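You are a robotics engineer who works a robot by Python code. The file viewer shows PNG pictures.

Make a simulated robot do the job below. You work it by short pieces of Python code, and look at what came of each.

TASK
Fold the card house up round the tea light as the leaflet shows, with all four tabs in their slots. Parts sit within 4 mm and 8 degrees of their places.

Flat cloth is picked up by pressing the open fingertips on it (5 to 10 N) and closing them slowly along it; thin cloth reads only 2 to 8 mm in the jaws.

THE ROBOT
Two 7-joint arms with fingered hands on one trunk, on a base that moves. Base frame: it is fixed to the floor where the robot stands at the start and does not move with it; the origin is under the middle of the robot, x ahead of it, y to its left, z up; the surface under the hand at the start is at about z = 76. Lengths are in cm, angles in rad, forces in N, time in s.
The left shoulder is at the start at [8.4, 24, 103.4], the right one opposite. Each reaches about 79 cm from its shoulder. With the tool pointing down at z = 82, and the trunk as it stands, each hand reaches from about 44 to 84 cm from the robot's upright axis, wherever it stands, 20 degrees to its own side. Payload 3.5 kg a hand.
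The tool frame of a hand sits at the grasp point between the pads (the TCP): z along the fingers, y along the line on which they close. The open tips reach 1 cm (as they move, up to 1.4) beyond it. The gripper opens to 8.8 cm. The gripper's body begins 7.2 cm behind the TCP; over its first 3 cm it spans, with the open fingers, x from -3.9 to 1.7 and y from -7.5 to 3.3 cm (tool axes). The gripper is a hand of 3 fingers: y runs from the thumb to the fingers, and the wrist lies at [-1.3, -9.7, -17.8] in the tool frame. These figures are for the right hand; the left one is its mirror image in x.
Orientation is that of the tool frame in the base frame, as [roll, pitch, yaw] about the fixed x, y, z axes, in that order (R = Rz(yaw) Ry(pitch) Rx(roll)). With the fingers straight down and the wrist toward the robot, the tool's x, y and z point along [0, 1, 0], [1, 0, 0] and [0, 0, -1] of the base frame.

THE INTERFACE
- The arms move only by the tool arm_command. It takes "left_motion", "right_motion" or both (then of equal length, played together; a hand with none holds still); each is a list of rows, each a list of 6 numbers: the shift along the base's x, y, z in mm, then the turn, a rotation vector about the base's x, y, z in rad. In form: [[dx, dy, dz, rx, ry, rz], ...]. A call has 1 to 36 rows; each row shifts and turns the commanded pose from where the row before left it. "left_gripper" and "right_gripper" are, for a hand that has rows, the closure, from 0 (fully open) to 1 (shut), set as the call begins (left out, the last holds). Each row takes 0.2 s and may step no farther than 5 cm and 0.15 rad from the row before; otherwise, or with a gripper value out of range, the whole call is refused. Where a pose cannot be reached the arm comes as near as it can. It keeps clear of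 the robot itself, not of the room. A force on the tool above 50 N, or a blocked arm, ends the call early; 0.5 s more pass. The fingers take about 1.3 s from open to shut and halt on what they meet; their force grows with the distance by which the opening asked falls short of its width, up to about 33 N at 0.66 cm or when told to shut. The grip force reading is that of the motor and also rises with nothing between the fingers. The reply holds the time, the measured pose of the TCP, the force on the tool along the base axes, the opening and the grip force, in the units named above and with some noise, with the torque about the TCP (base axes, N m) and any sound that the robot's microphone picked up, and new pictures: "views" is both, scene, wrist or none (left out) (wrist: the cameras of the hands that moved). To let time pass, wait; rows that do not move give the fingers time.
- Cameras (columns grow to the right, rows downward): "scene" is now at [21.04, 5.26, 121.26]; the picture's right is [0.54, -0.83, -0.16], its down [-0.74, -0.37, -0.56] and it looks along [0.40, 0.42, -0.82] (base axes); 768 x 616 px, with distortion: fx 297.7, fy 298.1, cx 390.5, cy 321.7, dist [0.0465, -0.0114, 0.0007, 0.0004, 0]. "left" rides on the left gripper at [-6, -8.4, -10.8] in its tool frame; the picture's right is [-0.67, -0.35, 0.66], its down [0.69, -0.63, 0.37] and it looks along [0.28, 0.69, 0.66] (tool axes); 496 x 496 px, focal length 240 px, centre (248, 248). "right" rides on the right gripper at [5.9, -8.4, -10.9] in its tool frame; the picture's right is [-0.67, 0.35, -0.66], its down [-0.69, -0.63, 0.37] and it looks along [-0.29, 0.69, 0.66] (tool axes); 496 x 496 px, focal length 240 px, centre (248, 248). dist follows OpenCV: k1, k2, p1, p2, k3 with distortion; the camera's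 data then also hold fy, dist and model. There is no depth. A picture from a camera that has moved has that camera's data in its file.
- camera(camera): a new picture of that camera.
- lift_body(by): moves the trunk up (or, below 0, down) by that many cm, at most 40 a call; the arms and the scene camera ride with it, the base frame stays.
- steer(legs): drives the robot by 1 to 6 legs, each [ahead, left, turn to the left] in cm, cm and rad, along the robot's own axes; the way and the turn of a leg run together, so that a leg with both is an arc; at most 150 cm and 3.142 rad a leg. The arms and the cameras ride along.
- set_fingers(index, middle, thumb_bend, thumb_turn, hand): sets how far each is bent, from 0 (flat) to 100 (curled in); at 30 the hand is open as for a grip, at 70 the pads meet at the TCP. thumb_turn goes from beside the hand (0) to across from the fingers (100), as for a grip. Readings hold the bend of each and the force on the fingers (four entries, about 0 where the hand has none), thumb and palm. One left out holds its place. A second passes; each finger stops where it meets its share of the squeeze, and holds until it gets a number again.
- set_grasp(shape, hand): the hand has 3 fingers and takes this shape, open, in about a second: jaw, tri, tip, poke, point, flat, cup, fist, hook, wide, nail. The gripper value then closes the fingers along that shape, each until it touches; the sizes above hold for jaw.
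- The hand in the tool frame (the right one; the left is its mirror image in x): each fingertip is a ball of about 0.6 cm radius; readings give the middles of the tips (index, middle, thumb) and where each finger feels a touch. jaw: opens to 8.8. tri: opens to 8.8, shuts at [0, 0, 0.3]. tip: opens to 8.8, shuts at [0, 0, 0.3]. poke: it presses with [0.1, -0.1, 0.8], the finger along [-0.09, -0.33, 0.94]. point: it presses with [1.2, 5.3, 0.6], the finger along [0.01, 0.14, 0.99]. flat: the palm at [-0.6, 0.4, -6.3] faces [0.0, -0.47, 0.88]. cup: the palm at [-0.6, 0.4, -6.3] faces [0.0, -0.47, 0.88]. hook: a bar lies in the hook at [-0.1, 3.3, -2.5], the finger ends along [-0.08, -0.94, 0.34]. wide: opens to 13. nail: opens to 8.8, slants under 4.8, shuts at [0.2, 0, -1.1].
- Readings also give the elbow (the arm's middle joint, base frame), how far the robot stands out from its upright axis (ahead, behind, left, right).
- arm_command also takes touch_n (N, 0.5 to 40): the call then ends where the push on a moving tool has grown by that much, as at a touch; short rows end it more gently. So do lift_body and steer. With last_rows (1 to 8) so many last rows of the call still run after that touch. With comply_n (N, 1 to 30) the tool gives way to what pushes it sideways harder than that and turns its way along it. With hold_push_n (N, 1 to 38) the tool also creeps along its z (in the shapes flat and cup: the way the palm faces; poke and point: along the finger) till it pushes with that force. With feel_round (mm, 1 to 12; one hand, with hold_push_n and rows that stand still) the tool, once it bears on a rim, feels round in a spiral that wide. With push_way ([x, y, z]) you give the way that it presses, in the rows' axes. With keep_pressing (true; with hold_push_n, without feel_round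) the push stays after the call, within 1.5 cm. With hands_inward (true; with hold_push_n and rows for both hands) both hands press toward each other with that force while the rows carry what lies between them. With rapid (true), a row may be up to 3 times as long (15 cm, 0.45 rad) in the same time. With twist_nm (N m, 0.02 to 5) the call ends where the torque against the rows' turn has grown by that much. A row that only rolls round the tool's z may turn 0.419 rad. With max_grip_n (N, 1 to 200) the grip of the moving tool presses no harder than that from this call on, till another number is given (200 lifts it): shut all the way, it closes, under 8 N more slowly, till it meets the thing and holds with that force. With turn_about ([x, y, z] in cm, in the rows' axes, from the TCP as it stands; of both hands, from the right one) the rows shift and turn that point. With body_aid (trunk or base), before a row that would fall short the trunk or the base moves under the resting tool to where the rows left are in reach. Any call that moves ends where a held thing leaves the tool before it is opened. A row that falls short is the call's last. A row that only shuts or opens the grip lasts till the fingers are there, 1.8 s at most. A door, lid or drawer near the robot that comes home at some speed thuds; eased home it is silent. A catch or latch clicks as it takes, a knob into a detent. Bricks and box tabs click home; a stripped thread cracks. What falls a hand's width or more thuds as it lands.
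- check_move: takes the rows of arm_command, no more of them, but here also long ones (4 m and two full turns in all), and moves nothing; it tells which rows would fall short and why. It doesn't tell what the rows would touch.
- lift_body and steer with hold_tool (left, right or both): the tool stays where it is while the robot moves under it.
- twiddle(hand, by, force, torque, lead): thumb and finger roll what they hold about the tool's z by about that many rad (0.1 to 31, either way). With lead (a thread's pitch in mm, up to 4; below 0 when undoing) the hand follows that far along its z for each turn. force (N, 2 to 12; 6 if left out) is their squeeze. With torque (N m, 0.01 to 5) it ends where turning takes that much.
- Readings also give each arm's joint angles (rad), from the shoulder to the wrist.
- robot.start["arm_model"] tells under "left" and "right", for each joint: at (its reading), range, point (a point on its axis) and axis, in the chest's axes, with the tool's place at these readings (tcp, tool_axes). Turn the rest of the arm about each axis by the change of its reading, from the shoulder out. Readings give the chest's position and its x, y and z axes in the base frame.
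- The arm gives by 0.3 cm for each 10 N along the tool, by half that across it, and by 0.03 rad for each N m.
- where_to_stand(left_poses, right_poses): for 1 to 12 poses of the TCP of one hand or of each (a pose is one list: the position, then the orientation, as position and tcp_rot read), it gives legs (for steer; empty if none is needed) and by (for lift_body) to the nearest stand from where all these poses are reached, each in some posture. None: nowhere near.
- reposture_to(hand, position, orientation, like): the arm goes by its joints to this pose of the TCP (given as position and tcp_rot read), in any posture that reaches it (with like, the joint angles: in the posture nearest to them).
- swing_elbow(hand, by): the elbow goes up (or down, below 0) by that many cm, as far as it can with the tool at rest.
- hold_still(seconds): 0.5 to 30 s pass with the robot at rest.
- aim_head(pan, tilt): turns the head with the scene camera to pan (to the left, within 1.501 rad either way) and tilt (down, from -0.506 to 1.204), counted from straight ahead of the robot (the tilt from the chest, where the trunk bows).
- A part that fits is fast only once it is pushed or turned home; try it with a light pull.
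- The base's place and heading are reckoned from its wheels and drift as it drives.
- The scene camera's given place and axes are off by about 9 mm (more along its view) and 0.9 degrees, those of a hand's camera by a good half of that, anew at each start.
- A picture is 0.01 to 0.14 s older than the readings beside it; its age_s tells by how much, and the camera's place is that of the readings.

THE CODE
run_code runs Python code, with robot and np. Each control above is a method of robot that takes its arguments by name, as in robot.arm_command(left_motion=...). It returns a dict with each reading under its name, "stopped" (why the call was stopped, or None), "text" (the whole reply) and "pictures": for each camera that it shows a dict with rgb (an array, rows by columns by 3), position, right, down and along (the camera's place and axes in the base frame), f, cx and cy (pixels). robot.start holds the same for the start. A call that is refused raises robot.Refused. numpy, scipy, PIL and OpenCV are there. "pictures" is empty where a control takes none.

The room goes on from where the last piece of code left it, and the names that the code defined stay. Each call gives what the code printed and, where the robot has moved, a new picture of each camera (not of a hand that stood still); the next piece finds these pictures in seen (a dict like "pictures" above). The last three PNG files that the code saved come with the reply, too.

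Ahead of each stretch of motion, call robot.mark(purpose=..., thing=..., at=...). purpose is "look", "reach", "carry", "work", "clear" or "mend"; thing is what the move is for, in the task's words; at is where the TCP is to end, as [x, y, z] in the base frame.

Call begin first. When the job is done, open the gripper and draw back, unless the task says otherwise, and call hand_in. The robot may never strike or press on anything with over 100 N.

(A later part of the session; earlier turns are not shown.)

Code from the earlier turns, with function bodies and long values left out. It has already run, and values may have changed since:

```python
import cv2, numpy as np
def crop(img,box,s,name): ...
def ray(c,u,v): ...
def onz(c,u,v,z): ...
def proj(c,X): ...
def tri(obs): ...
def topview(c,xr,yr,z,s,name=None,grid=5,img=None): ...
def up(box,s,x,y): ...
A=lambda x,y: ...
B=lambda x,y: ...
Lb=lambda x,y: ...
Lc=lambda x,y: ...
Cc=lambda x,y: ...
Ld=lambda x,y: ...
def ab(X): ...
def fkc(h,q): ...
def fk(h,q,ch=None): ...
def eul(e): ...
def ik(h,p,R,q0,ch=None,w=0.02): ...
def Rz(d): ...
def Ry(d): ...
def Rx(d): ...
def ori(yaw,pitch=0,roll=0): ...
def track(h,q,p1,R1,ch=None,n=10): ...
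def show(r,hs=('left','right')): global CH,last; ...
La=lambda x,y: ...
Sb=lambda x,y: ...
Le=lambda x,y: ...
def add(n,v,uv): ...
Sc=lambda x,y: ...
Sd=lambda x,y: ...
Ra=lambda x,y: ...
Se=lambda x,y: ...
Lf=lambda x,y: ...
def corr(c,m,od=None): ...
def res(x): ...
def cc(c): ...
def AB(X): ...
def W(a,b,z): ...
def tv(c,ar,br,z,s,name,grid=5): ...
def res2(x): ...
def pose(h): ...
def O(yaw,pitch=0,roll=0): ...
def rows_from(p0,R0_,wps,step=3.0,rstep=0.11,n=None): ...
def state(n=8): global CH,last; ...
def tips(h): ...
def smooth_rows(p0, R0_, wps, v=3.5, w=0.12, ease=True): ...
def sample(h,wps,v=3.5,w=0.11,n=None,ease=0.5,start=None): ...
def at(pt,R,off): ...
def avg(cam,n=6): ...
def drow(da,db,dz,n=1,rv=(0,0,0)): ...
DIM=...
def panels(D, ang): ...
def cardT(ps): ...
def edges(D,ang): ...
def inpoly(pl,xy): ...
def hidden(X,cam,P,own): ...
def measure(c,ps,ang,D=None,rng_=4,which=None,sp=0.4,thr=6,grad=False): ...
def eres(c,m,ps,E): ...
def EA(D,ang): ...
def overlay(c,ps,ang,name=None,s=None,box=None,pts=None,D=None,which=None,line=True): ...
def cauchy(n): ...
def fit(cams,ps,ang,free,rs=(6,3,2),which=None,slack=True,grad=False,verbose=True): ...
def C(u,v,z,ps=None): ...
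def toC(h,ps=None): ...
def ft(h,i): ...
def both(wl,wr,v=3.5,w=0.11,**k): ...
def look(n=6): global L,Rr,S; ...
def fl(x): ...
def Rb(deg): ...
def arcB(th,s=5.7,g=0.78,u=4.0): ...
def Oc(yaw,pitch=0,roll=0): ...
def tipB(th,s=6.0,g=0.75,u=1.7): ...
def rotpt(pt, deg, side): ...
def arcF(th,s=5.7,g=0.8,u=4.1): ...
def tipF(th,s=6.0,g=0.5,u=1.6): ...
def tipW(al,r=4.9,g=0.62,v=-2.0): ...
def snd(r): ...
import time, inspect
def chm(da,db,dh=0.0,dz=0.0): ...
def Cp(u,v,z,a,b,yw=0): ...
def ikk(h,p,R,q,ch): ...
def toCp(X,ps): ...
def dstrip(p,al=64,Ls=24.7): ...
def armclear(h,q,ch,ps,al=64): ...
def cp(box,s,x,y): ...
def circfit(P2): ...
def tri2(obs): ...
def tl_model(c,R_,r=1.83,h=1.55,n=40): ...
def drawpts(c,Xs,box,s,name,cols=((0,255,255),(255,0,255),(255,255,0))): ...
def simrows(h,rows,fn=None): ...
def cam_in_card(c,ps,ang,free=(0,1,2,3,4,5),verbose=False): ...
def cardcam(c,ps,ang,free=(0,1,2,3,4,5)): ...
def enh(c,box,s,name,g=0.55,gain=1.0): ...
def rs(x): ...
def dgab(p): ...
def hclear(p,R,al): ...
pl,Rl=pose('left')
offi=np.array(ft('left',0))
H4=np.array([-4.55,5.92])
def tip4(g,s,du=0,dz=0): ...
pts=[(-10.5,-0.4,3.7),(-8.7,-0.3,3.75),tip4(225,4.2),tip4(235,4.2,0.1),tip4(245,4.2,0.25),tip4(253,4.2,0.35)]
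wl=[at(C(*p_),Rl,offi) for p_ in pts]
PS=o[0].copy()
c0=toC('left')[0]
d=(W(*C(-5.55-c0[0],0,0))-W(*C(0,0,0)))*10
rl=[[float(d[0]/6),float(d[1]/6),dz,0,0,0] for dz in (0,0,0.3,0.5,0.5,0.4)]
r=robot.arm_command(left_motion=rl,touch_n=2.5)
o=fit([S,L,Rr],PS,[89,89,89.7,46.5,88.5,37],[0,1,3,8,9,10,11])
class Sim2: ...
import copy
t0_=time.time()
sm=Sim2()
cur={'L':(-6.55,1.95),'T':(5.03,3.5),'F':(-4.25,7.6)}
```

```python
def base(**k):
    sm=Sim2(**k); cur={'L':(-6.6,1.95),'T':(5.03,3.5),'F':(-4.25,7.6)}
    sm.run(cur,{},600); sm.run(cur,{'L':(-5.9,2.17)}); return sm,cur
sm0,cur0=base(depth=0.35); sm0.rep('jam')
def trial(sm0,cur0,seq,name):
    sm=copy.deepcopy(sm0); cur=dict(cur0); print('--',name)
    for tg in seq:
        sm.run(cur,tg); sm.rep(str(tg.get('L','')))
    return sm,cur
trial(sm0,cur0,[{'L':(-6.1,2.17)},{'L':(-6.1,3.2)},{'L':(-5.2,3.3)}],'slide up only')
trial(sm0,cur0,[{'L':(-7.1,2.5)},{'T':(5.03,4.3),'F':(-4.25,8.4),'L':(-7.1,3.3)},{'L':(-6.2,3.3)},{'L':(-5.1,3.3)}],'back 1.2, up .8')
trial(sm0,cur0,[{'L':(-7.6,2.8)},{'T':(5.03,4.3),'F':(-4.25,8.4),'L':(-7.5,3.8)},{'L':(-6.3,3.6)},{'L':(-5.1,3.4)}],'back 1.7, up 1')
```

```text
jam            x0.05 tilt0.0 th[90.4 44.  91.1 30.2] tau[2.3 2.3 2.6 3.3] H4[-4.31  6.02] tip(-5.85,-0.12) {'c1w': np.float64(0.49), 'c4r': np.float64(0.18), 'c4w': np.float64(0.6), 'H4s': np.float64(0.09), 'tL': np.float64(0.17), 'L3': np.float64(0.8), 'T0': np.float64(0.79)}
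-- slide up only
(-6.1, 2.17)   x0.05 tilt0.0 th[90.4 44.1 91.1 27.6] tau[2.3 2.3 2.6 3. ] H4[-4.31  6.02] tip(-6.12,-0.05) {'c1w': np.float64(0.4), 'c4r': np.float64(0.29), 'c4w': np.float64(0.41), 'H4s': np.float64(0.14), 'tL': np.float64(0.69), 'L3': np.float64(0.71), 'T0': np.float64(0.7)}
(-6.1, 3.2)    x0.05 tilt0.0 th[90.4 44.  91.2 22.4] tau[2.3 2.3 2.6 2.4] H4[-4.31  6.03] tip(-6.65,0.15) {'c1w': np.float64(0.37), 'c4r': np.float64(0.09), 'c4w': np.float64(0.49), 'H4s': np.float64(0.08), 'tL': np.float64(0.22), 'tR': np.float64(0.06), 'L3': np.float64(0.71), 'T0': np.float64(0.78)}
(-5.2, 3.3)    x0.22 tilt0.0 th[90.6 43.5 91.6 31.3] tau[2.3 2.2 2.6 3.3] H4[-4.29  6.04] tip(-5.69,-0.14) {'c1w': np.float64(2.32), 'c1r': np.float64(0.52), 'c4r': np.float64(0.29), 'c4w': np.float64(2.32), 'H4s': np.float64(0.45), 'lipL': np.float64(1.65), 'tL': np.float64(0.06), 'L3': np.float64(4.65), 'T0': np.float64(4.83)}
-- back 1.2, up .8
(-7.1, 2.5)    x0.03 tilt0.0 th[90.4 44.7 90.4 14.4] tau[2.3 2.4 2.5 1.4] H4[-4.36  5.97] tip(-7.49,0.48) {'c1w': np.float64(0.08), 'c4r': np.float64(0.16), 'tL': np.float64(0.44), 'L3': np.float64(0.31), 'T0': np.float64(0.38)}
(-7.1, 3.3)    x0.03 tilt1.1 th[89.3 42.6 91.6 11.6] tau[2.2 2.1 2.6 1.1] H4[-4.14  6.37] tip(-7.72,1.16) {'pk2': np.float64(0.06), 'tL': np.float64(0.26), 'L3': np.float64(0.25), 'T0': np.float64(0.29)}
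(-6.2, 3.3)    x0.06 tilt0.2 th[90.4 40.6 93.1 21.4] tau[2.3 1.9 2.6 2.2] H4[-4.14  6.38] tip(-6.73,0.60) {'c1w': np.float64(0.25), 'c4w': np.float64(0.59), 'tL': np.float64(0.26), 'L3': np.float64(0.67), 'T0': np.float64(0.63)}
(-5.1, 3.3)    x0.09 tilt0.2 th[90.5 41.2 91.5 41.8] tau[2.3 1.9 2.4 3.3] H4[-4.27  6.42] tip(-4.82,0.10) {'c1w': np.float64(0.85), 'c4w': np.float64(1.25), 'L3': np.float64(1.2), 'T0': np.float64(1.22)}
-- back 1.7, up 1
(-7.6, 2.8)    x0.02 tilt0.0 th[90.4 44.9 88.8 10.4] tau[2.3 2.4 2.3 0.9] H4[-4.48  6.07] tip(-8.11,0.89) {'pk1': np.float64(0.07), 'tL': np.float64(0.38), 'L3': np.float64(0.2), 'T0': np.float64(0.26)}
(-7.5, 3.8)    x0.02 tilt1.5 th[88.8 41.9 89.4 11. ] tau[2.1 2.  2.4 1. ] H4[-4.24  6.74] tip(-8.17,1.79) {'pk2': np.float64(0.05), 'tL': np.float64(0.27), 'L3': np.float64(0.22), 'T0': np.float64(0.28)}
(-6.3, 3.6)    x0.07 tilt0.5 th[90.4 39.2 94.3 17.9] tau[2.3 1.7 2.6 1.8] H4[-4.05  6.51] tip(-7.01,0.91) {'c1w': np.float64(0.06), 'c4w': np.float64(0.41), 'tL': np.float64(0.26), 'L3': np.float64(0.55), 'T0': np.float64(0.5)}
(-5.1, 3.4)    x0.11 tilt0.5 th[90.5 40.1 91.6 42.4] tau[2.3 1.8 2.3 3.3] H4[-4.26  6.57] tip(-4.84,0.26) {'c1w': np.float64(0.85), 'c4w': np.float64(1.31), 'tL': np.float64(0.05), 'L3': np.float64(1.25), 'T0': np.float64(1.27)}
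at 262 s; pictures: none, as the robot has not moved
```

```python
def full(name,verbose=False,**k):
    sm,cur=base(**k)
    seq=[{'L':(-7.3,2.7)},{'T':(5.03,4.5),'F':(-4.25,8.6),'L':(-7.35,4.0)},{'L':(-6.2,3.95)},{'L':(-5.0,3.8)}]
    print('--',name)
    for i,tg in enumerate(seq):
        sm.run(cur,tg)
        if verbose or i in (1,3): sm.rep(str(tg.get('L','')))
    sm.run(cur,{'T':(5.03,3.0),'F':(-4.1,6.95),'L':(-4.97,3.0)}); sm.rep('press')
    sm.run(cur,{'L':(-5.6,3.0)}); 
    if verbose: sm.rep('L off')
    sm.run(cur,{'T':(5.6,3.6),'F':(-4.4,8.0)}); sm.run(cur,{},600); sm.rep('free')
t0_=time.time()
full('nominal',True,depth=0.35)
full('stiff',depth=0.35,k=0.17,ty=(2.5,3.0,3.0,3.5))
full('clear',depth=0.3,c=0.12)
full('tau3 big',depth=0.3,c=0.08,ty=(2.3,2.4,3.4,3.3))
print(time.time()-t0_)
```

```text
-- nominal
(-7.3, 2.7)    x0.03 tilt0.0 th[90.4 44.9 90.2 11. ] tau[2.3 2.4 2.5 1. ] H4[-4.37  5.96] tip(-7.83,0.66) {'pk1': np.float64(0.08), 'tL': np.float64(0.39), 'L3': np.float64(0.22), 'T0': np.float64(0.28)}
(-7.35, 4.0)   x0.02 tilt1.5 th[88.8 41.8 89.5 10.8] tau[2.1 2.  2.4 1. ] H4[-4.23  6.74] tip(-8.18,1.80) {'pk2': np.float64(0.05), 'tL': np.float64(0.27), 'L3': np.float64(0.23), 'T0': np.float64(0.28)}
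(-6.2, 3.95)   x0.06 tilt0.2 th[90.4 39.1 94.4 16.3] tau[2.3 1.7 2.6 1.6] H4[-4.03  6.5 ] tip(-7.14,0.99) {'c1w': np.float64(0.04), 'c4w': np.float64(0.37), 'tL': np.float64(0.26), 'L3': np.float64(0.54), 'T0': np.float64(0.48)}
(-5.0, 3.8)    x0.10 tilt0.2 th[90.5 40.1 91.5 43.6] tau[2.3 1.8 2.2 3.3] H4[-4.27  6.58] tip(-4.73,0.25) {'c1w': np.float64(1.08), 'c4w': np.float64(1.54), 'L3': np.float64(1.48), 'T0': np.float64(1.5)}
press          x0.08 tilt-0.8 th[90.5 43.7 91.3 42.6] tau[2.3 2.2 2.2 3.1] H4[-4.3   6.05] tip(-4.51,-0.28) {'c1w': np.float64(1.17), 'c4w': np.float64(2.27), 'tR': np.float64(1.24), 'tT': np.float64(2.58), 'T0': np.float64(2.63), 'F2': np.float64(3.4)}
L off          x0.08 tilt-0.8 th[90.5 43.7 91.3 42.6] tau[2.3 2.2 2.2 3.1] H4[-4.3   6.05] tip(-4.51,-0.28) {'c1w': np.float64(1.19), 'c4w': np.float64(2.28), 'tR': np.float64(1.23), 'tT': np.float64(2.57), 'T0': np.float64(2.62), 'F2': np.float64(3.4)}
free           x0.07 tilt-0.8 th[90.4 43.9 91.  42.9] tau[2.3 2.3 2.2 3.2] H4[-4.32  6.05] tip(-4.52,-0.28) {'c1w': np.float64(0.11), 'c4w': np.float64(0.65), 'lipR': np.float64(0.51), 'tR': np.float64(0.14), 'tT': np.float64(0.14)}
-- stiff
(-7.35, 4.0)   x0.02 tilt2.2 th[88.  39.6 89.4 16.6] tau[2.1 2.1 2.7 1.2] H4[-4.11  7.18] tip(-7.82,2.06) {'pk2': np.float64(0.07), 'tL': np.float64(0.26), 'L3': np.float64(0.27), 'T0': np.float64(0.3)}
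(-5.0, 3.8)    x0.15 tilt0.9 th[90.5 37.4 91.6 46. ] tau[2.5 1.7 2.3 3.5] H4[-4.23  6.97] tip(-4.73,0.66) {'c1w': np.float64(1.06), 'c4w': np.float64(1.63), 'L3': np.float64(1.57), 'T0': np.float64(1.58)}
press          x0.10 tilt0.0 th[90.5 41.9 91.6 43.2] tau[2.5 2.5 2.3 3. ] H4[-4.27  6.31] tip(-4.58,-0.02) {'c1w': np.float64(0.82), 'c4w': np.float64(3.76), 'tiplip': np.float64(2.11), 'lipR': np.float64(2.11), 'tL': np.float64(3.78), 'tR': np.float64(3.32), 'L3': np.float64(0.97), 'T0': np.float64(2.11), 'F2': np.float64(5.9)}
free           x0.49 tilt0.0 th[88.9 41.2 90.8 30.5] tau[2.2 2.4 2.1 0.8] H4[-4.14  6.7 ] tip(-6.14,0.69) {'pk2': np.float64(0.11), 'tL': np.float64(0.23), 'tR': np.float64(0.18), 'L3': np.float64(0.19), 'T0': np.float64(0.07)}
-- clear
(-7.35, 4.0)   x-0.05 tilt2.7 th[87.7 41.4 91.7 10.1] tau[1.9 2.  2.4 1. ] H4[-4.03  6.82] tip(-7.92,1.97) {'tL': np.float64(0.27), 'L3': np.float64(0.23), 'T0': np.float64(0.28)}
(-5.0, 3.8)    x0.15 tilt1.1 th[91.2 37.2 93.5 44.3] tau[2.3 1.5 2.1 3.3] H4[-4.26  6.79] tip(-4.67,0.56) {'c1w': np.float64(0.94), 'c4w': np.float64(1.51), 'L3': np.float64(1.47), 'T0': np.float64(1.48)}
press          x0.06 tilt-0.1 th[91.2 42.1 93.4 41.5] tau[2.3 2.  2.1 2.9] H4[-4.3   6.06] tip(-4.49,-0.17) {'c1w': np.float64(0.84), 'c4w': np.float64(2.69), 'tL': np.float64(0.12), 'tR': np.float64(2.19), 'tT': np.float64(2.75), 'L3': np.float64(0.87), 'T0': np.float64(2.22), 'F2': np.float64(3.85)}
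free           x0.08 tilt-0.1 th[91.2 42.2 93.  41.8] tau[2.3 2.1 2.1 3. ] H4[-4.32  6.08] tip(-4.51,-0.16) {'c1w': np.float64(0.05), 'c4w': np.float64(0.59), 'lipR': np.float64(0.47), 'tR': np.float64(0.14), 'tT': np.float64(0.15)}
-- tau3 big
(-7.35, 4.0)   x-0.10 tilt0.7 th[88.4 45.6 86.8 11. ] tau[2.  2.3 2.8 1. ] H4[-4.46  6.44] tip(-8.28,1.49) {'tL': np.float64(0.28), 'L3': np.float64(0.28), 'T0': np.float64(0.3)}
(-5.0, 3.8)    x0.14 tilt0.4 th[90.9 41.6 92.6 39.3] tau[2.3 1.8 3.3 3.3] H4[-4.28  6.23] tip(-4.89,-0.01) {'c1w': np.float64(1.32), 'c4w': np.float64(1.76), 'tiplip': np.float64(0.69), 'tL': np.float64(0.29), 'L3': np.float64(2.23), 'T0': np.float64(2.18)}
press          x0.13 tilt0.0 th[90.9 41.7 92.7 40.1] tau[2.3 1.8 3.3 3.2] H4[-4.27  6.21] tip(-4.77,-0.04) {'c1w': np.float64(1.17), 'c4w': np.float64(3.57), 'tiplip': np.float64(3.86), 'tL': np.float64(3.28), 'tR': np.float64(3.1), 'L3': np.float64(2.61), 'T0': np.float64(3.37), 'F2': np.float64(3.92)}
free           x0.45 tilt0.0 th[88.8 46.7 89.3 26.1] tau[2.  2.4 2.9 1.6] H4[-4.31  6.02] tip(-6.34,0.10) {'pk2': np.float64(0.05), 'c4r': np.float64(0.15), 'c4w': np.float64(0.11), 'tL': np.float64(0.38), 'tR': np.float64(0.1), 'L3': np.float64(0.45), 'T0': np.float64(0.25)}
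48.175963401794434
at 262 s; pictures: none, as the robot has not moved
```

```python
def crow(du,dv,dz):
    d=(W(*C(du,dv,0))-W(*C(0,0,0)))*10
    return [float(d[0]),float(d[1]),float(dz*10),0,0,0]
rl=[crow(-0.25,0,0.03),crow(-0.4,0,0.1),crow(-0.4,0,0.17),crow(-0.35,0,0.2),crow(-0.2,0,0.22),crow(-0.06,0,0.28),crow(0,0,0.3),crow(0,0,0.3),crow(0.03,0,0.25),crow(0.05,0,0.15)]
rr=[[0]*6]*4+[crow(0,0,z) for z in (0.12,0.22,0.26,0.26,0.22,0.12)]
robot.mark(purpose='mend',thing='last wall',at=[float(x) for x in pose('left')[0]+np.sum(rl,0)[:3]/10])
r=robot.arm_command(left_motion=rl,right_motion=rr); show(r); print(toC('left')[:2],toC('right'),snd(r))
look(8)
o=fit([S,L,Rr],PS,[89,89,89.5,43,89,17],[0,1,3,8,9,10,11])
def chain(ang,D=DIM):
    p=np.array([D['w'],0.]); a=0; out=[]
    for th_,l in zip(ang[2:],(D['l1'],D['l2'],D['l3'],D['l4']+0.27)):
        a+=np.radians(th_); p=p+l*np.array([np.cos(a),np.sin(a)]); out.append(p)
    return np.round(out,2).tolist(), round(np.degrees(a),1)
print(chain(o[1]))
overlay(S,o[0],o[1],'s.png',box=(440,220,570,345))
overlay(L,o[0],o[1],'l.png',box=(60,30,310,280))
```

```text
t 263.9 stopped None
left [23.91, 42.93, 79.46] [-3.094, -0.052, 0.692] F [-0.2, 0.6, 1.2] T [0.03, -0.01, 0.0] open 12.93 bend [13.0, 15.0, 0.0, 100.0] ff [0.2, 0.0, 0.0, 0.1, 0.0, 0.0] 
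   q [0.787, 1.262, -0.475, 1.96, 1.819, -1.283, 0.044] elb [-7.15, 63.47, 95.87]
right [31.95, 30.41, 83.15] [2.69, -0.004, -2.675] F [-0.3, -0.4, -0.4] T [0.0, 0.02, 0.0] open 8.54 bend [31.0, 30.0, 30.0, 97.0] ff [0.0, 0.0, 0.0, 0.0, 0.1, 0.1] 
   q [1.428, 0.141, -0.447, 0.782, 2.183, -1.695, -0.777] elb [17.5, -1.97, 92.53]
{"left joints allow a turn about the tool's z of": [1.92, -1.745], "right joints allow a turn about the tool's z of": [2.967, -0.175]}
[[-7.34 -0.29  4.15]
 [-7.61  1.1   4.16]] [[-4.14 -0.57  8.92]
 [-4.24  0.9   8.81]
 [ 4.84 -0.09  4.71]] None
pose [35.83 25.94 76.15 19.81  0.    0.  ] ang [89.  89.  87.4 44.2 86.4 21.1] n [108, 79, 75] med 0.52 slack 0.16
([[4.61, 6.11], [0.49, 10.75], [-4.47, 6.88], [-7.59, 1.67]], np.float64(239.1))
s.png (440, 220, 570, 345) 8.0
l.png (60, 30, 310, 280) 4.0
at 264 s; pictures: scene, right, left, s.png, l.png
```

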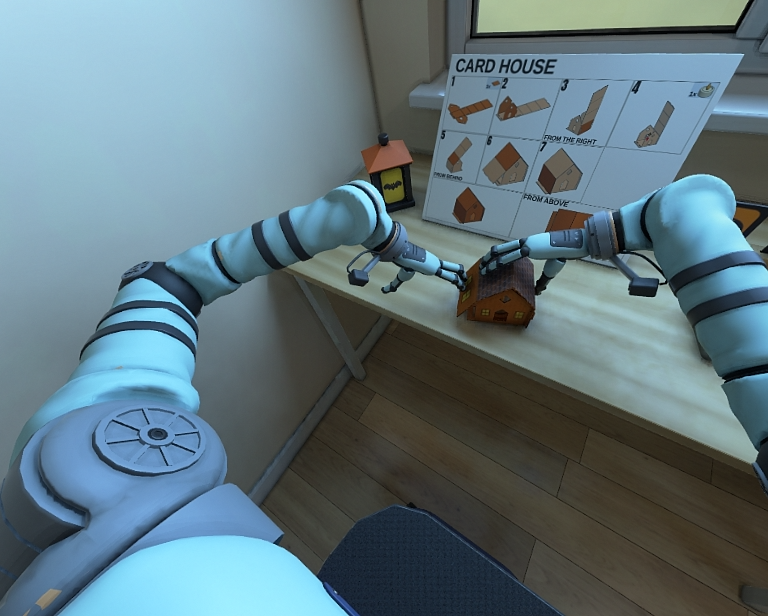

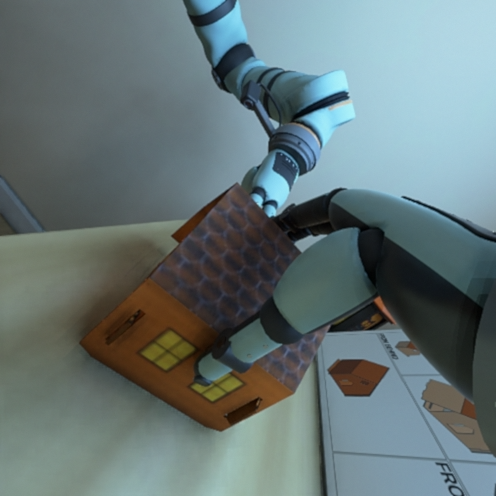

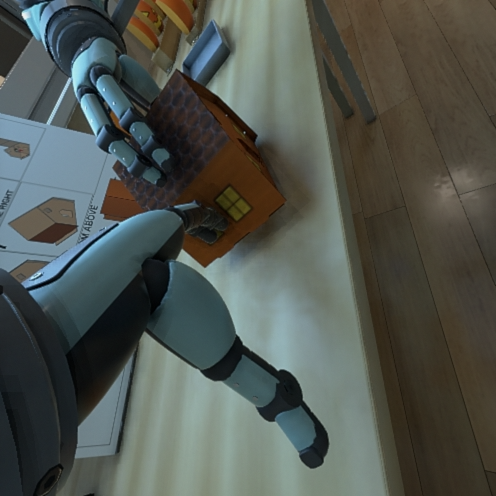

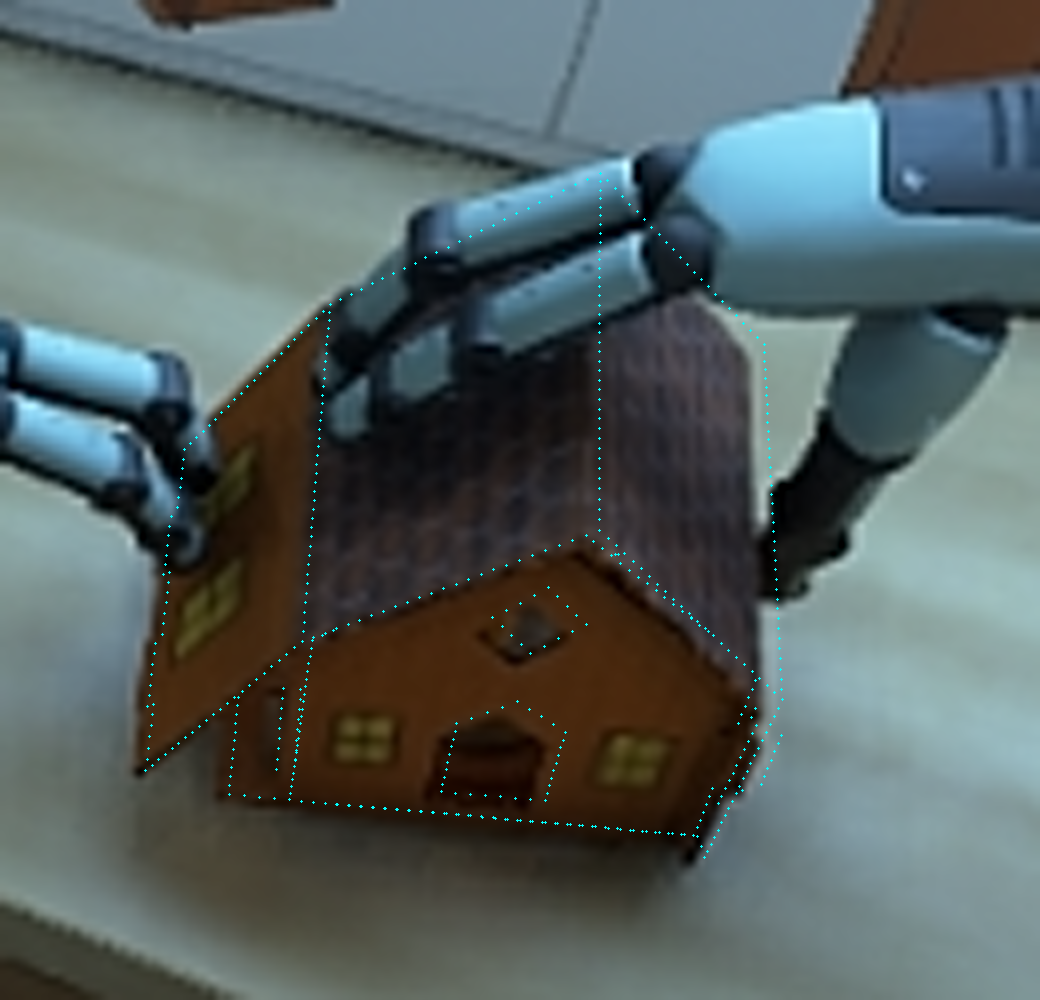

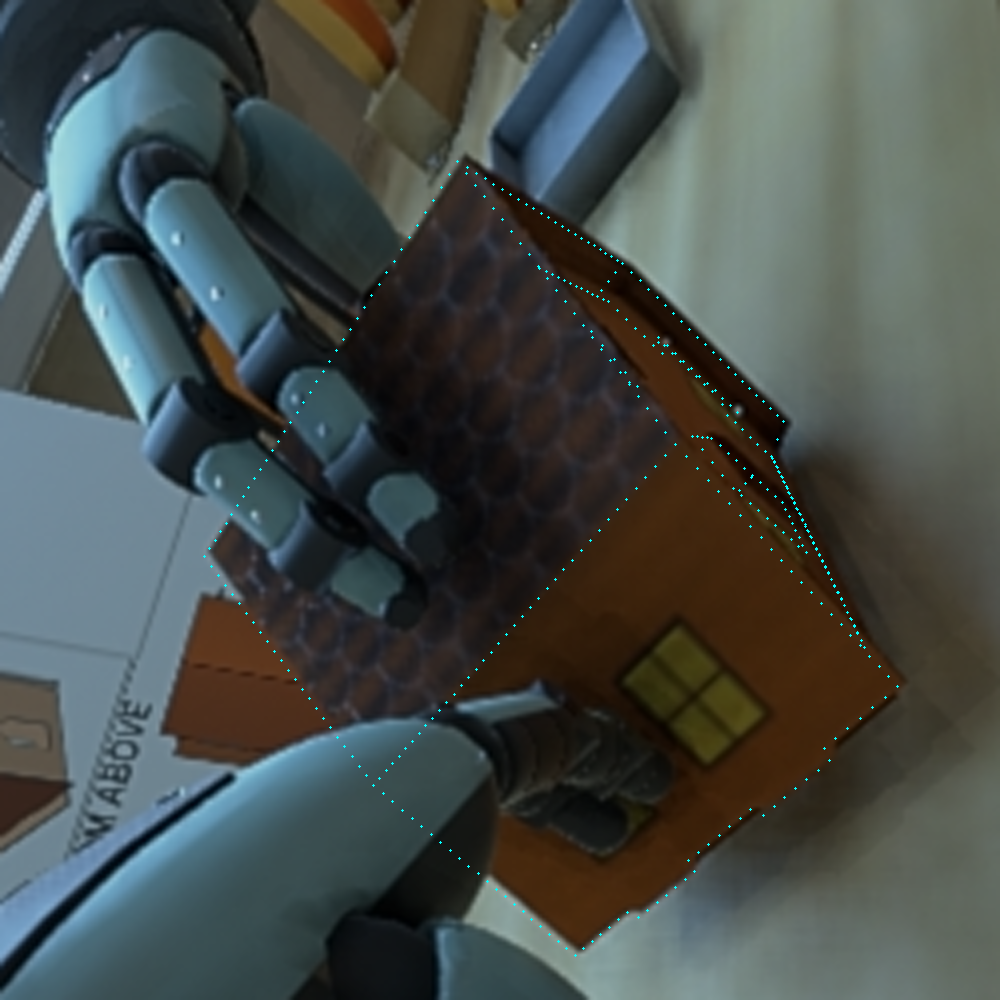

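```python
rl=[crow(0.15,0,0.03),crow(0.25,0,0.04),crow(0.3,0,0.04),crow(0.3,0,0.02),crow(0.3,0,0),crow(0.25,0,0),crow(0.22,0,0),crow(0.2,0,0),crow(0.15,0,0),crow(0.12,0,0),crow(0.1,0,0),crow(0.08,0,0)]
robot.mark(purpose='work',thing='last wall',at=[float(x) for x in pose('left')[0]+np.sum(rl,0)[:3]/10])
r=robot.arm_command(left_motion=rl,touch_n=3.5); show(r); print(toC('left')[:2],toC('right'),snd(r))
look(10)
o=fit([S,L,Rr],PS,[89,89,89.7,42,90,45],[0,1,3,8,9,10,11]); print(chain(o[1]))
enh(S,(450,240,560,340),10,'s.png',0.7)
enh(L,(150,110,300,290),6,'l.png',0.7)
```

```text
t 266.8 stopped None
left [25.04, 41.0, 79.58] [-3.092, -0.053, 0.696] F [-0.9, 2.4, -0.4] T [0.01, 0.0, 0.04] open 12.93 bend [13.0, 15.0, 0.0, 100.0] ff [2.0, 0.7, 0.1, 0.0, 0.0, 0.1] 
   q [0.855, 1.206, -0.525, 1.951, 1.778, -1.311, 0.108] elb [-4.91, 62.73, 95.11]
right [31.97, 30.37, 83.17] [2.691, -0.003, -2.676] F [1.2, -2.6, 0.3] T [-0.08, -0.02, 0.01] open 8.54 bend [31.0, 30.0, 30.0, 97.0] ff [0.0, 0.0, 0.0, 0.0, 2.6, 0.0] 
   q [1.429, 0.141, -0.447, 0.784, 2.183, -1.695, -0.775] elb [17.99, -2.2, 92.57]
{"left joints allow a turn about the tool's z of": [1.745, -1.745]}
[[-5.11 -0.17  4.26]
 [-5.38  1.21  4.26]] [[-4.1  -0.57  8.94]
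 [-4.2   0.9   8.83]
 [ 5.21 -0.08  4.69]] None
pose [35.92 25.64 76.15 19.37  0.    0.  ] ang [89.  89.  88.6 44.5 88.1 49.3] n [93, 113, 67] med 0.49 slack 0.15
([[4.48, 6.12], [0.24, 10.64], [-4.5, 6.49], [-4.45, 0.42]], np.float64(270.5))
at 267 s; pictures: scene, left, s.png, l.png
```

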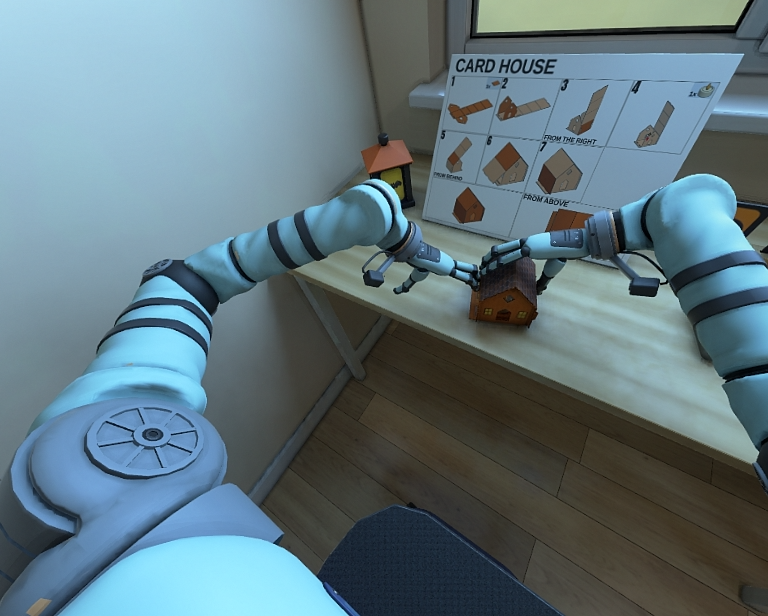

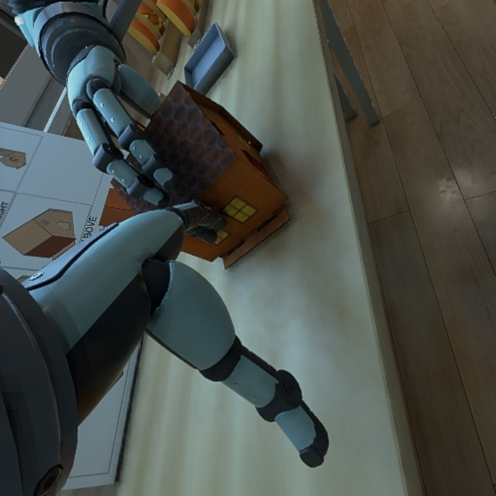

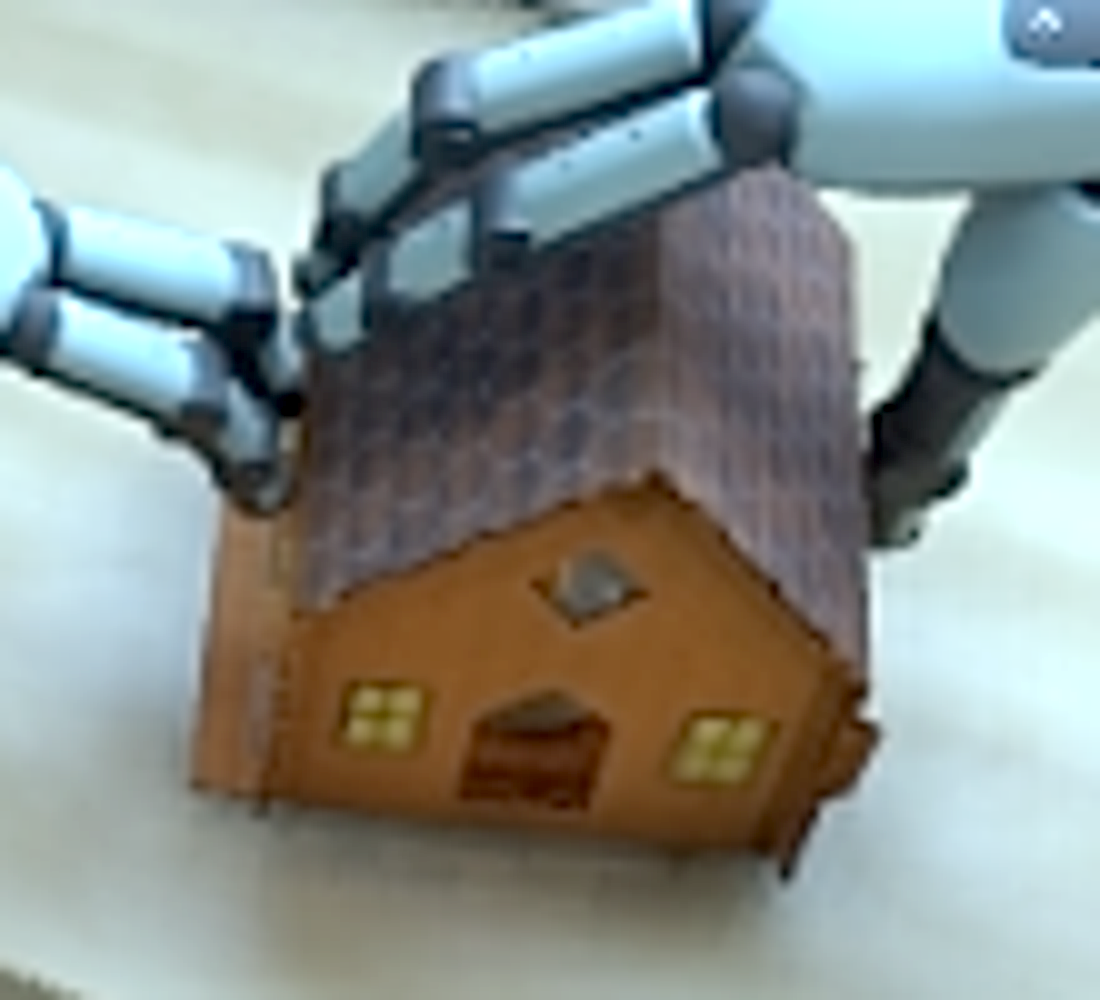

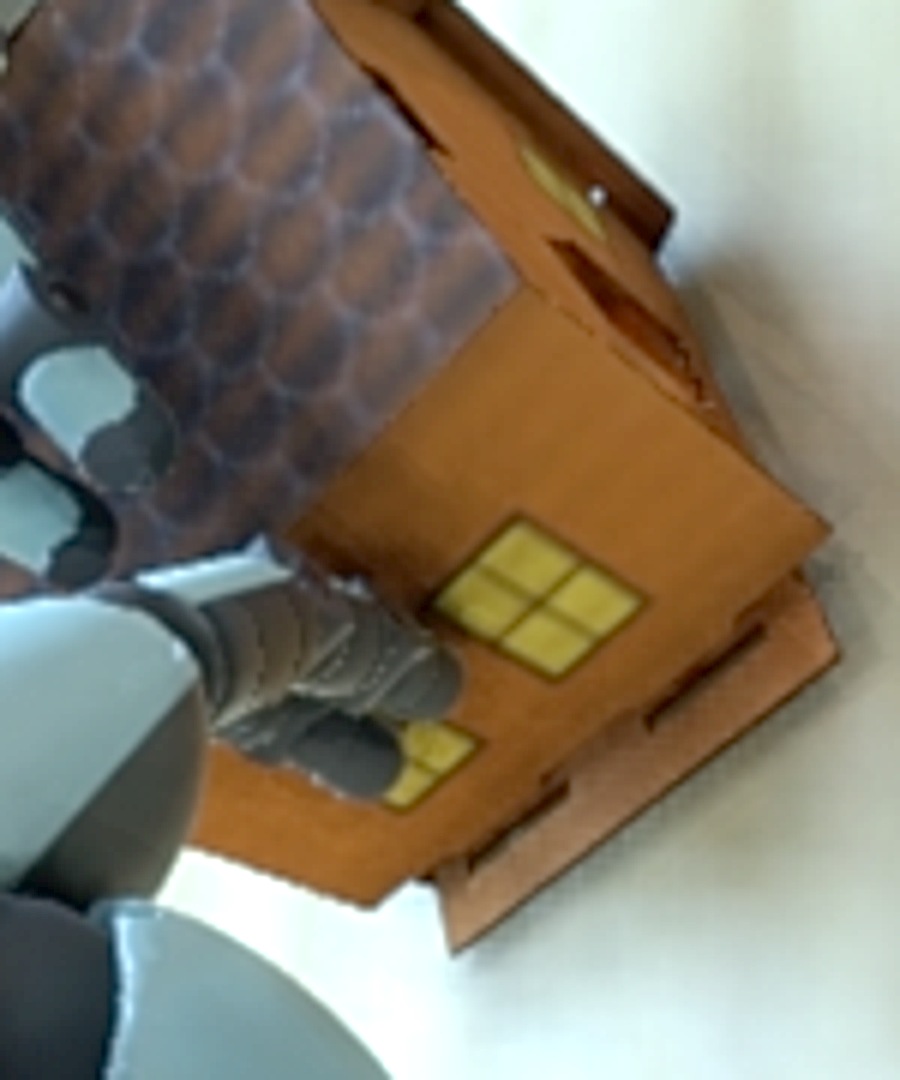

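```python
PS=o[0].copy()
dz=[-0.15,-0.25,-0.28,-0.25,-0.2,-0.17,-0.15,-0.13,-0.12,-0.1,-0.1]
rl=[crow(0.005,0,z) for z in dz]; rr=[crow(0,0,z) for z in dz]
robot.mark(purpose='work',thing='last wall tabs',at=[float(x) for x in pose('right')[0]+np.sum(rr,0)[:3]/10])
r=robot.arm_command(left_motion=rl,right_motion=rr,touch_n=5); show(r); print(toC('left')[:2],toC('right'),r.get('right_touch'),snd(r))
print([l for l in r['text'].split('\n') if not l.startswith(('left','right','chest','trunk','robot','stands','head'))])
look(10)
o=fit([S,L,Rr],PS,[89,89,89.5,46.5,88.5,46],[0,1,3,8,9,10,11]); print(chain(o[1]))
enh(S,(450,240,560,340),10,'s.png',0.7)
enh(L,(170,110,300,280),6.5,'l.png',0.7)
```

```text
t 269.9 stopped None
left [25.07, 40.79, 77.8] [-3.097, -0.053, 0.696] F [-2.0, 2.6, 1.6] T [-0.15, -0.13, 0.05] open 12.98 bend [12.0, 15.0, 0.0, 100.0] ff [0.9, 3.2, 0.0, 0.0, 0.1, 0.0] 
   q [0.82, 1.182, -0.531, 1.937, 1.733, -1.276, 0.079] elb [-5.17, 62.13, 93.93]
right [31.9, 30.32, 81.43] [2.693, -0.002, -2.674] F [1.0, -1.9, 3.1] T [-0.11, -0.1, -0.04] open 8.51 bend [31.0, 30.0, 30.0, 97.0] ff [1.3, 0.4, 0.0, 0.0, 4.0, 0.0] 
   q [1.417, 0.126, -0.443, 0.74, 2.166, -1.686, -0.829] elb [17.59, -1.9, 92.14]
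{"left joints allow a turn about the tool's z of": [4.189, -1.745], "right joints allow a turn about the tool's z of": [2.967, -0.175]}
[[-4.99 -0.28  2.61]
 [-5.29  1.13  2.52]] [[-4.22 -0.6   7.28]
 [-4.3   0.91  7.18]
 [ 4.82 -0.09  3.01]] [[0.86, 2.73, -4.54], [-0.74, 4.49, 0.42], [-0.01, -4.53, 0.34]] None
['t: 269.9']
pose [35.9  25.65 76.15 18.72  0.    0.  ] ang [89.  89.  89.5 44.9 89.3 47.3] n [76, 110, 70] med 0.46 slack 0.07
([[4.38, 6.12], [0.04, 10.55], [-4.51, 6.19], [-4.39, 0.12]], np.float64(271.1))
at 270 s; pictures: scene, right, left, s.png, l.png
```

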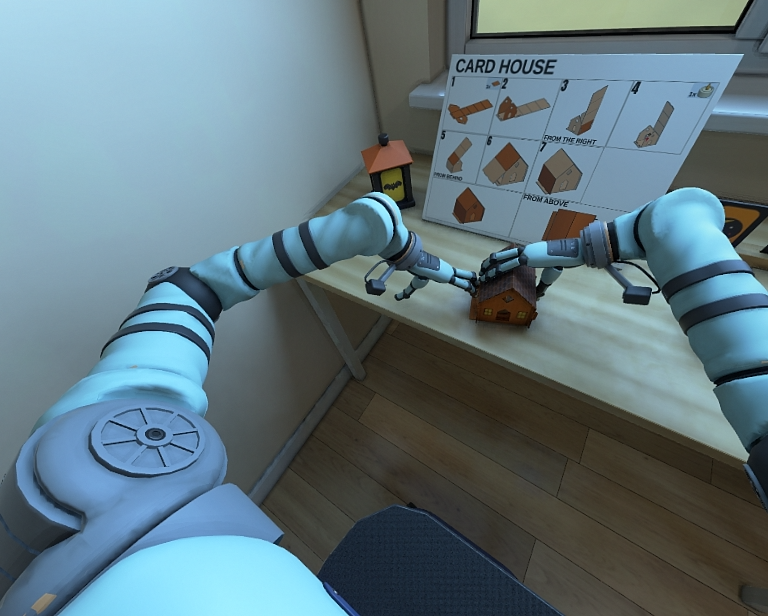

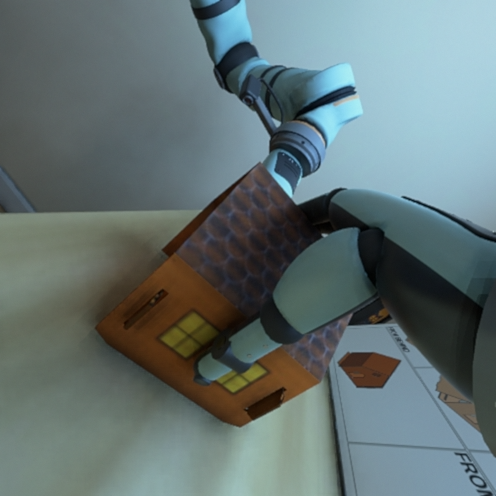

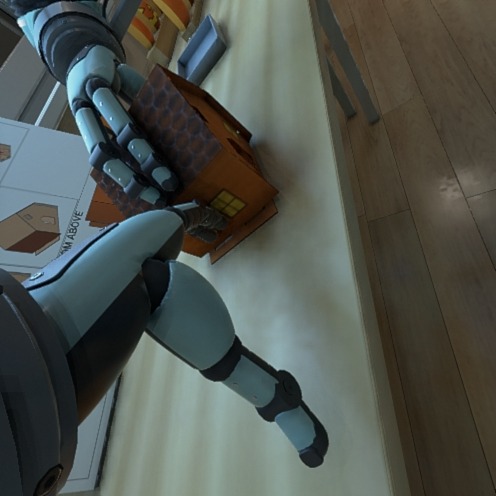

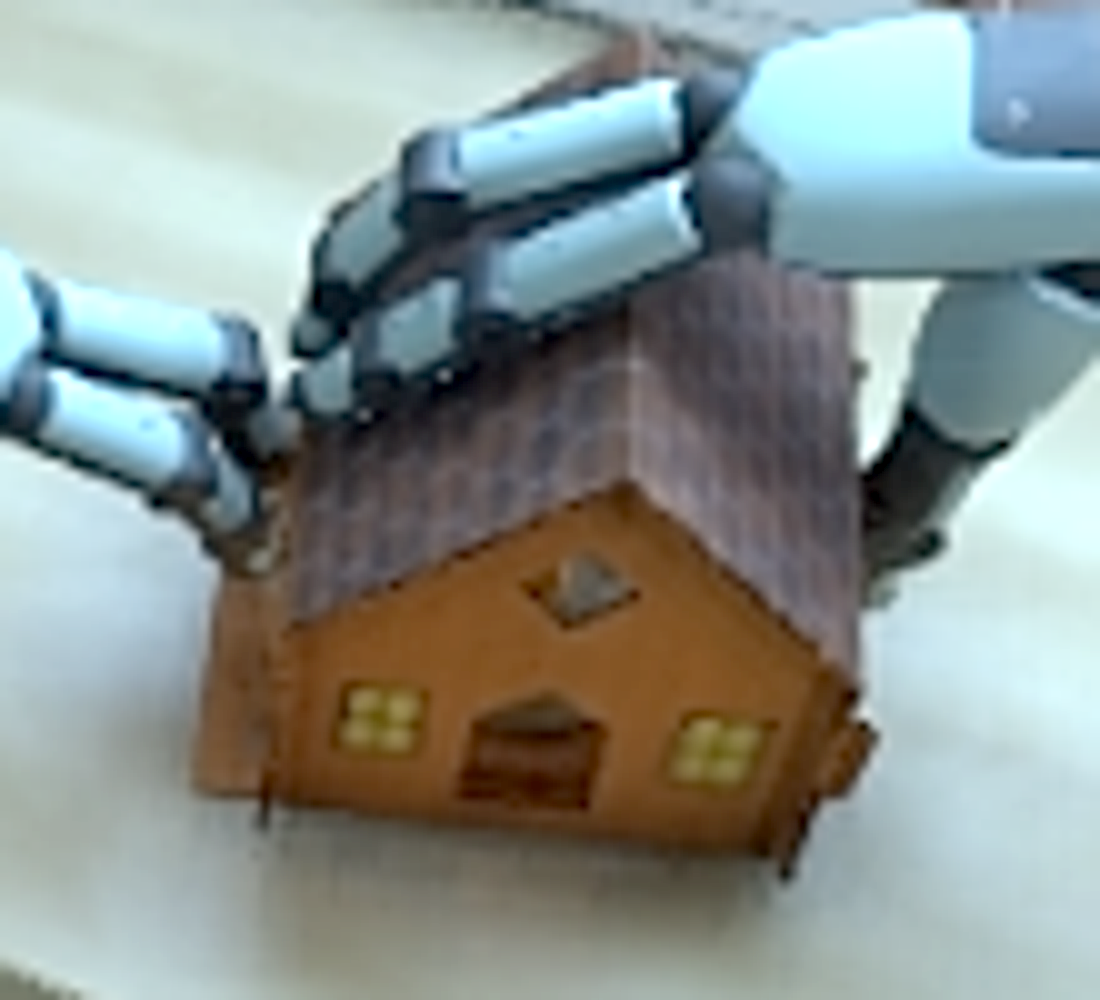

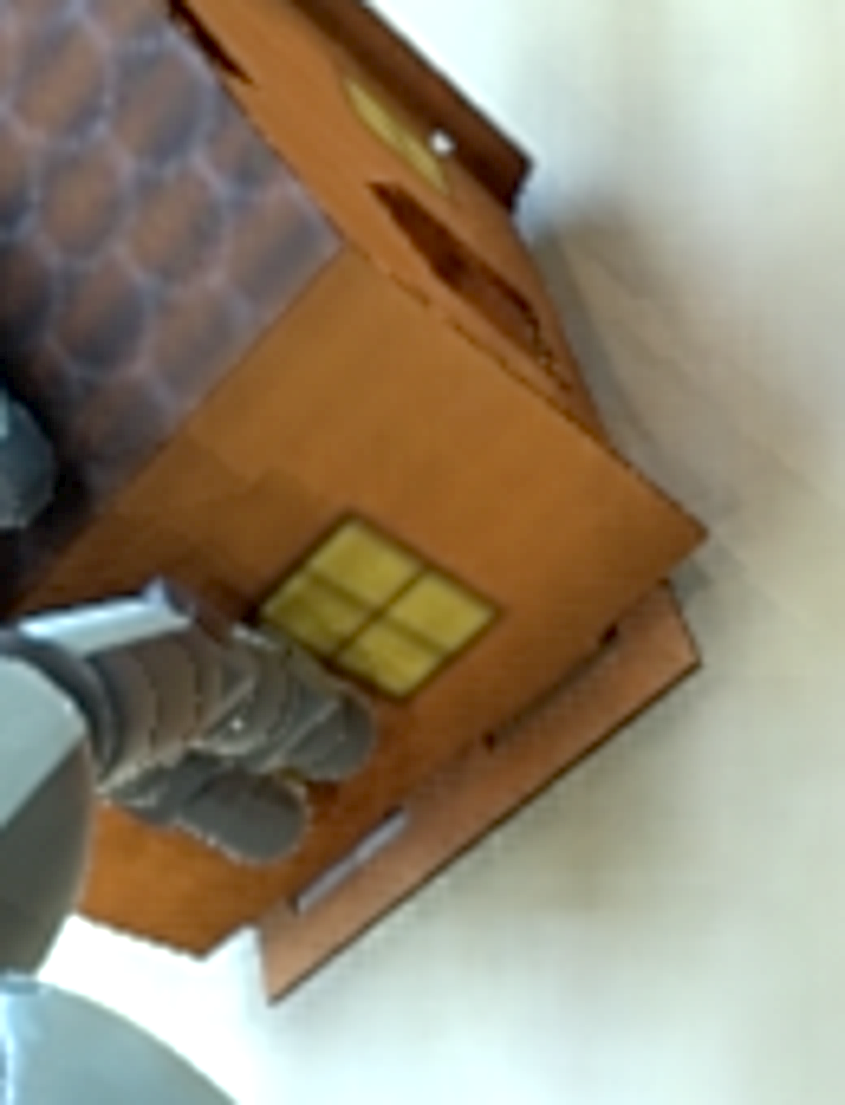

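```python
PS=o[0].copy()
dz=[-0.08,-0.09,-0.09,-0.09,-0.08,-0.07]
rl=[crow(0,0,z) for z in dz]; rr=[crow(0,0,z) for z in dz]
r=robot.arm_command(left_motion=rl,right_motion=rr,touch_n=6); show(r); print(toC('left')[:2],toC('right'),r.get('right_touch'),snd(r))
print([l for l in r['text'].split('\n') if not l.startswith(('left','right','chest','trunk','robot','stands','head'))])
look(10)
o=fit([S,L,Rr],PS,[89,89,89.5,46.5,88.5,46],[0,1,3,8,9,10,11]); print(chain(o[1]))
enh(S,(450,240,560,340),10,'s.png',0.7)
enh(L,(195,170,295,280),10,'l.png',0.7)
```

```text
t 271.6 stopped stopped in row 6 (right hand): the force on the tool changed by as much as was asked; the commanded pose now lies on the row's line, as far along as the tool got
left [25.08, 40.67, 77.45] [-3.102, -0.052, 0.7] F [0.3, 0.9, 0.6] T [-0.02, 0.01, 0.06] open 12.85 bend [13.0, 15.0, 0.0, 100.0] ff [0.0, 0.9, 0.1, 0.0, 0.0, 0.1] 
   q [0.817, 1.176, -0.534, 1.934, 1.723, -1.269, 0.079] elb [-5.48, 62.26, 94.0]
right [31.98, 30.45, 81.42] [2.696, -0.004, -2.678] F [0.4, 0.6, 3.5] T [0.0, 0.04, -0.02] open 8.62 bend [34.0, 30.0, 30.0, 97.0] ff [8.3, 0.1, 0.0, 0.1, 5.7, 0.1] 
   q [1.419, 0.124, -0.443, 0.737, 2.164, -1.682, -0.829] elb [17.45, -1.61, 92.16]
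{"left joints allow a turn about the tool's z of": [4.189, -1.745], "right joints allow a turn about the tool's z of": [2.967, -0.175], 'heard': 'click, click', 'stopped in row 6 (right hand)': "the force on the tool changed by as much as was asked; the commanded pose now lies on the row's line, as far along as the tool got"}
[[-4.75 -0.35  2.16]
 [-5.19  1.07  2.2 ]] [[-3.99 -0.52  6.97]
 [-4.35  1.07  7.04]
 [ 5.06  0.08  3.03]] [[0.68, 4.21, 0.52], None, [-0.09, -4.78, 0.36]] None
['t: 271.6', 'heard: click, click', "stopped in row 6 (right hand): the force on the tool changed by as much as was asked; the commanded pose now lies on the row's line, as far along as the tool got"]
pose [36.07 25.44 76.15 18.93  0.    0.  ] ang [ 89.   89.   89.1  45.8 103.2  15.9] n [82, 86, 68] med 0.7 slack 0.14
([[4.43, 6.12], [0.06, 10.52], [-3.28, 5.17], [-4.97, -0.66]], np.float64(253.9))
at 272 s; pictures: scene, s.png, l.png
```

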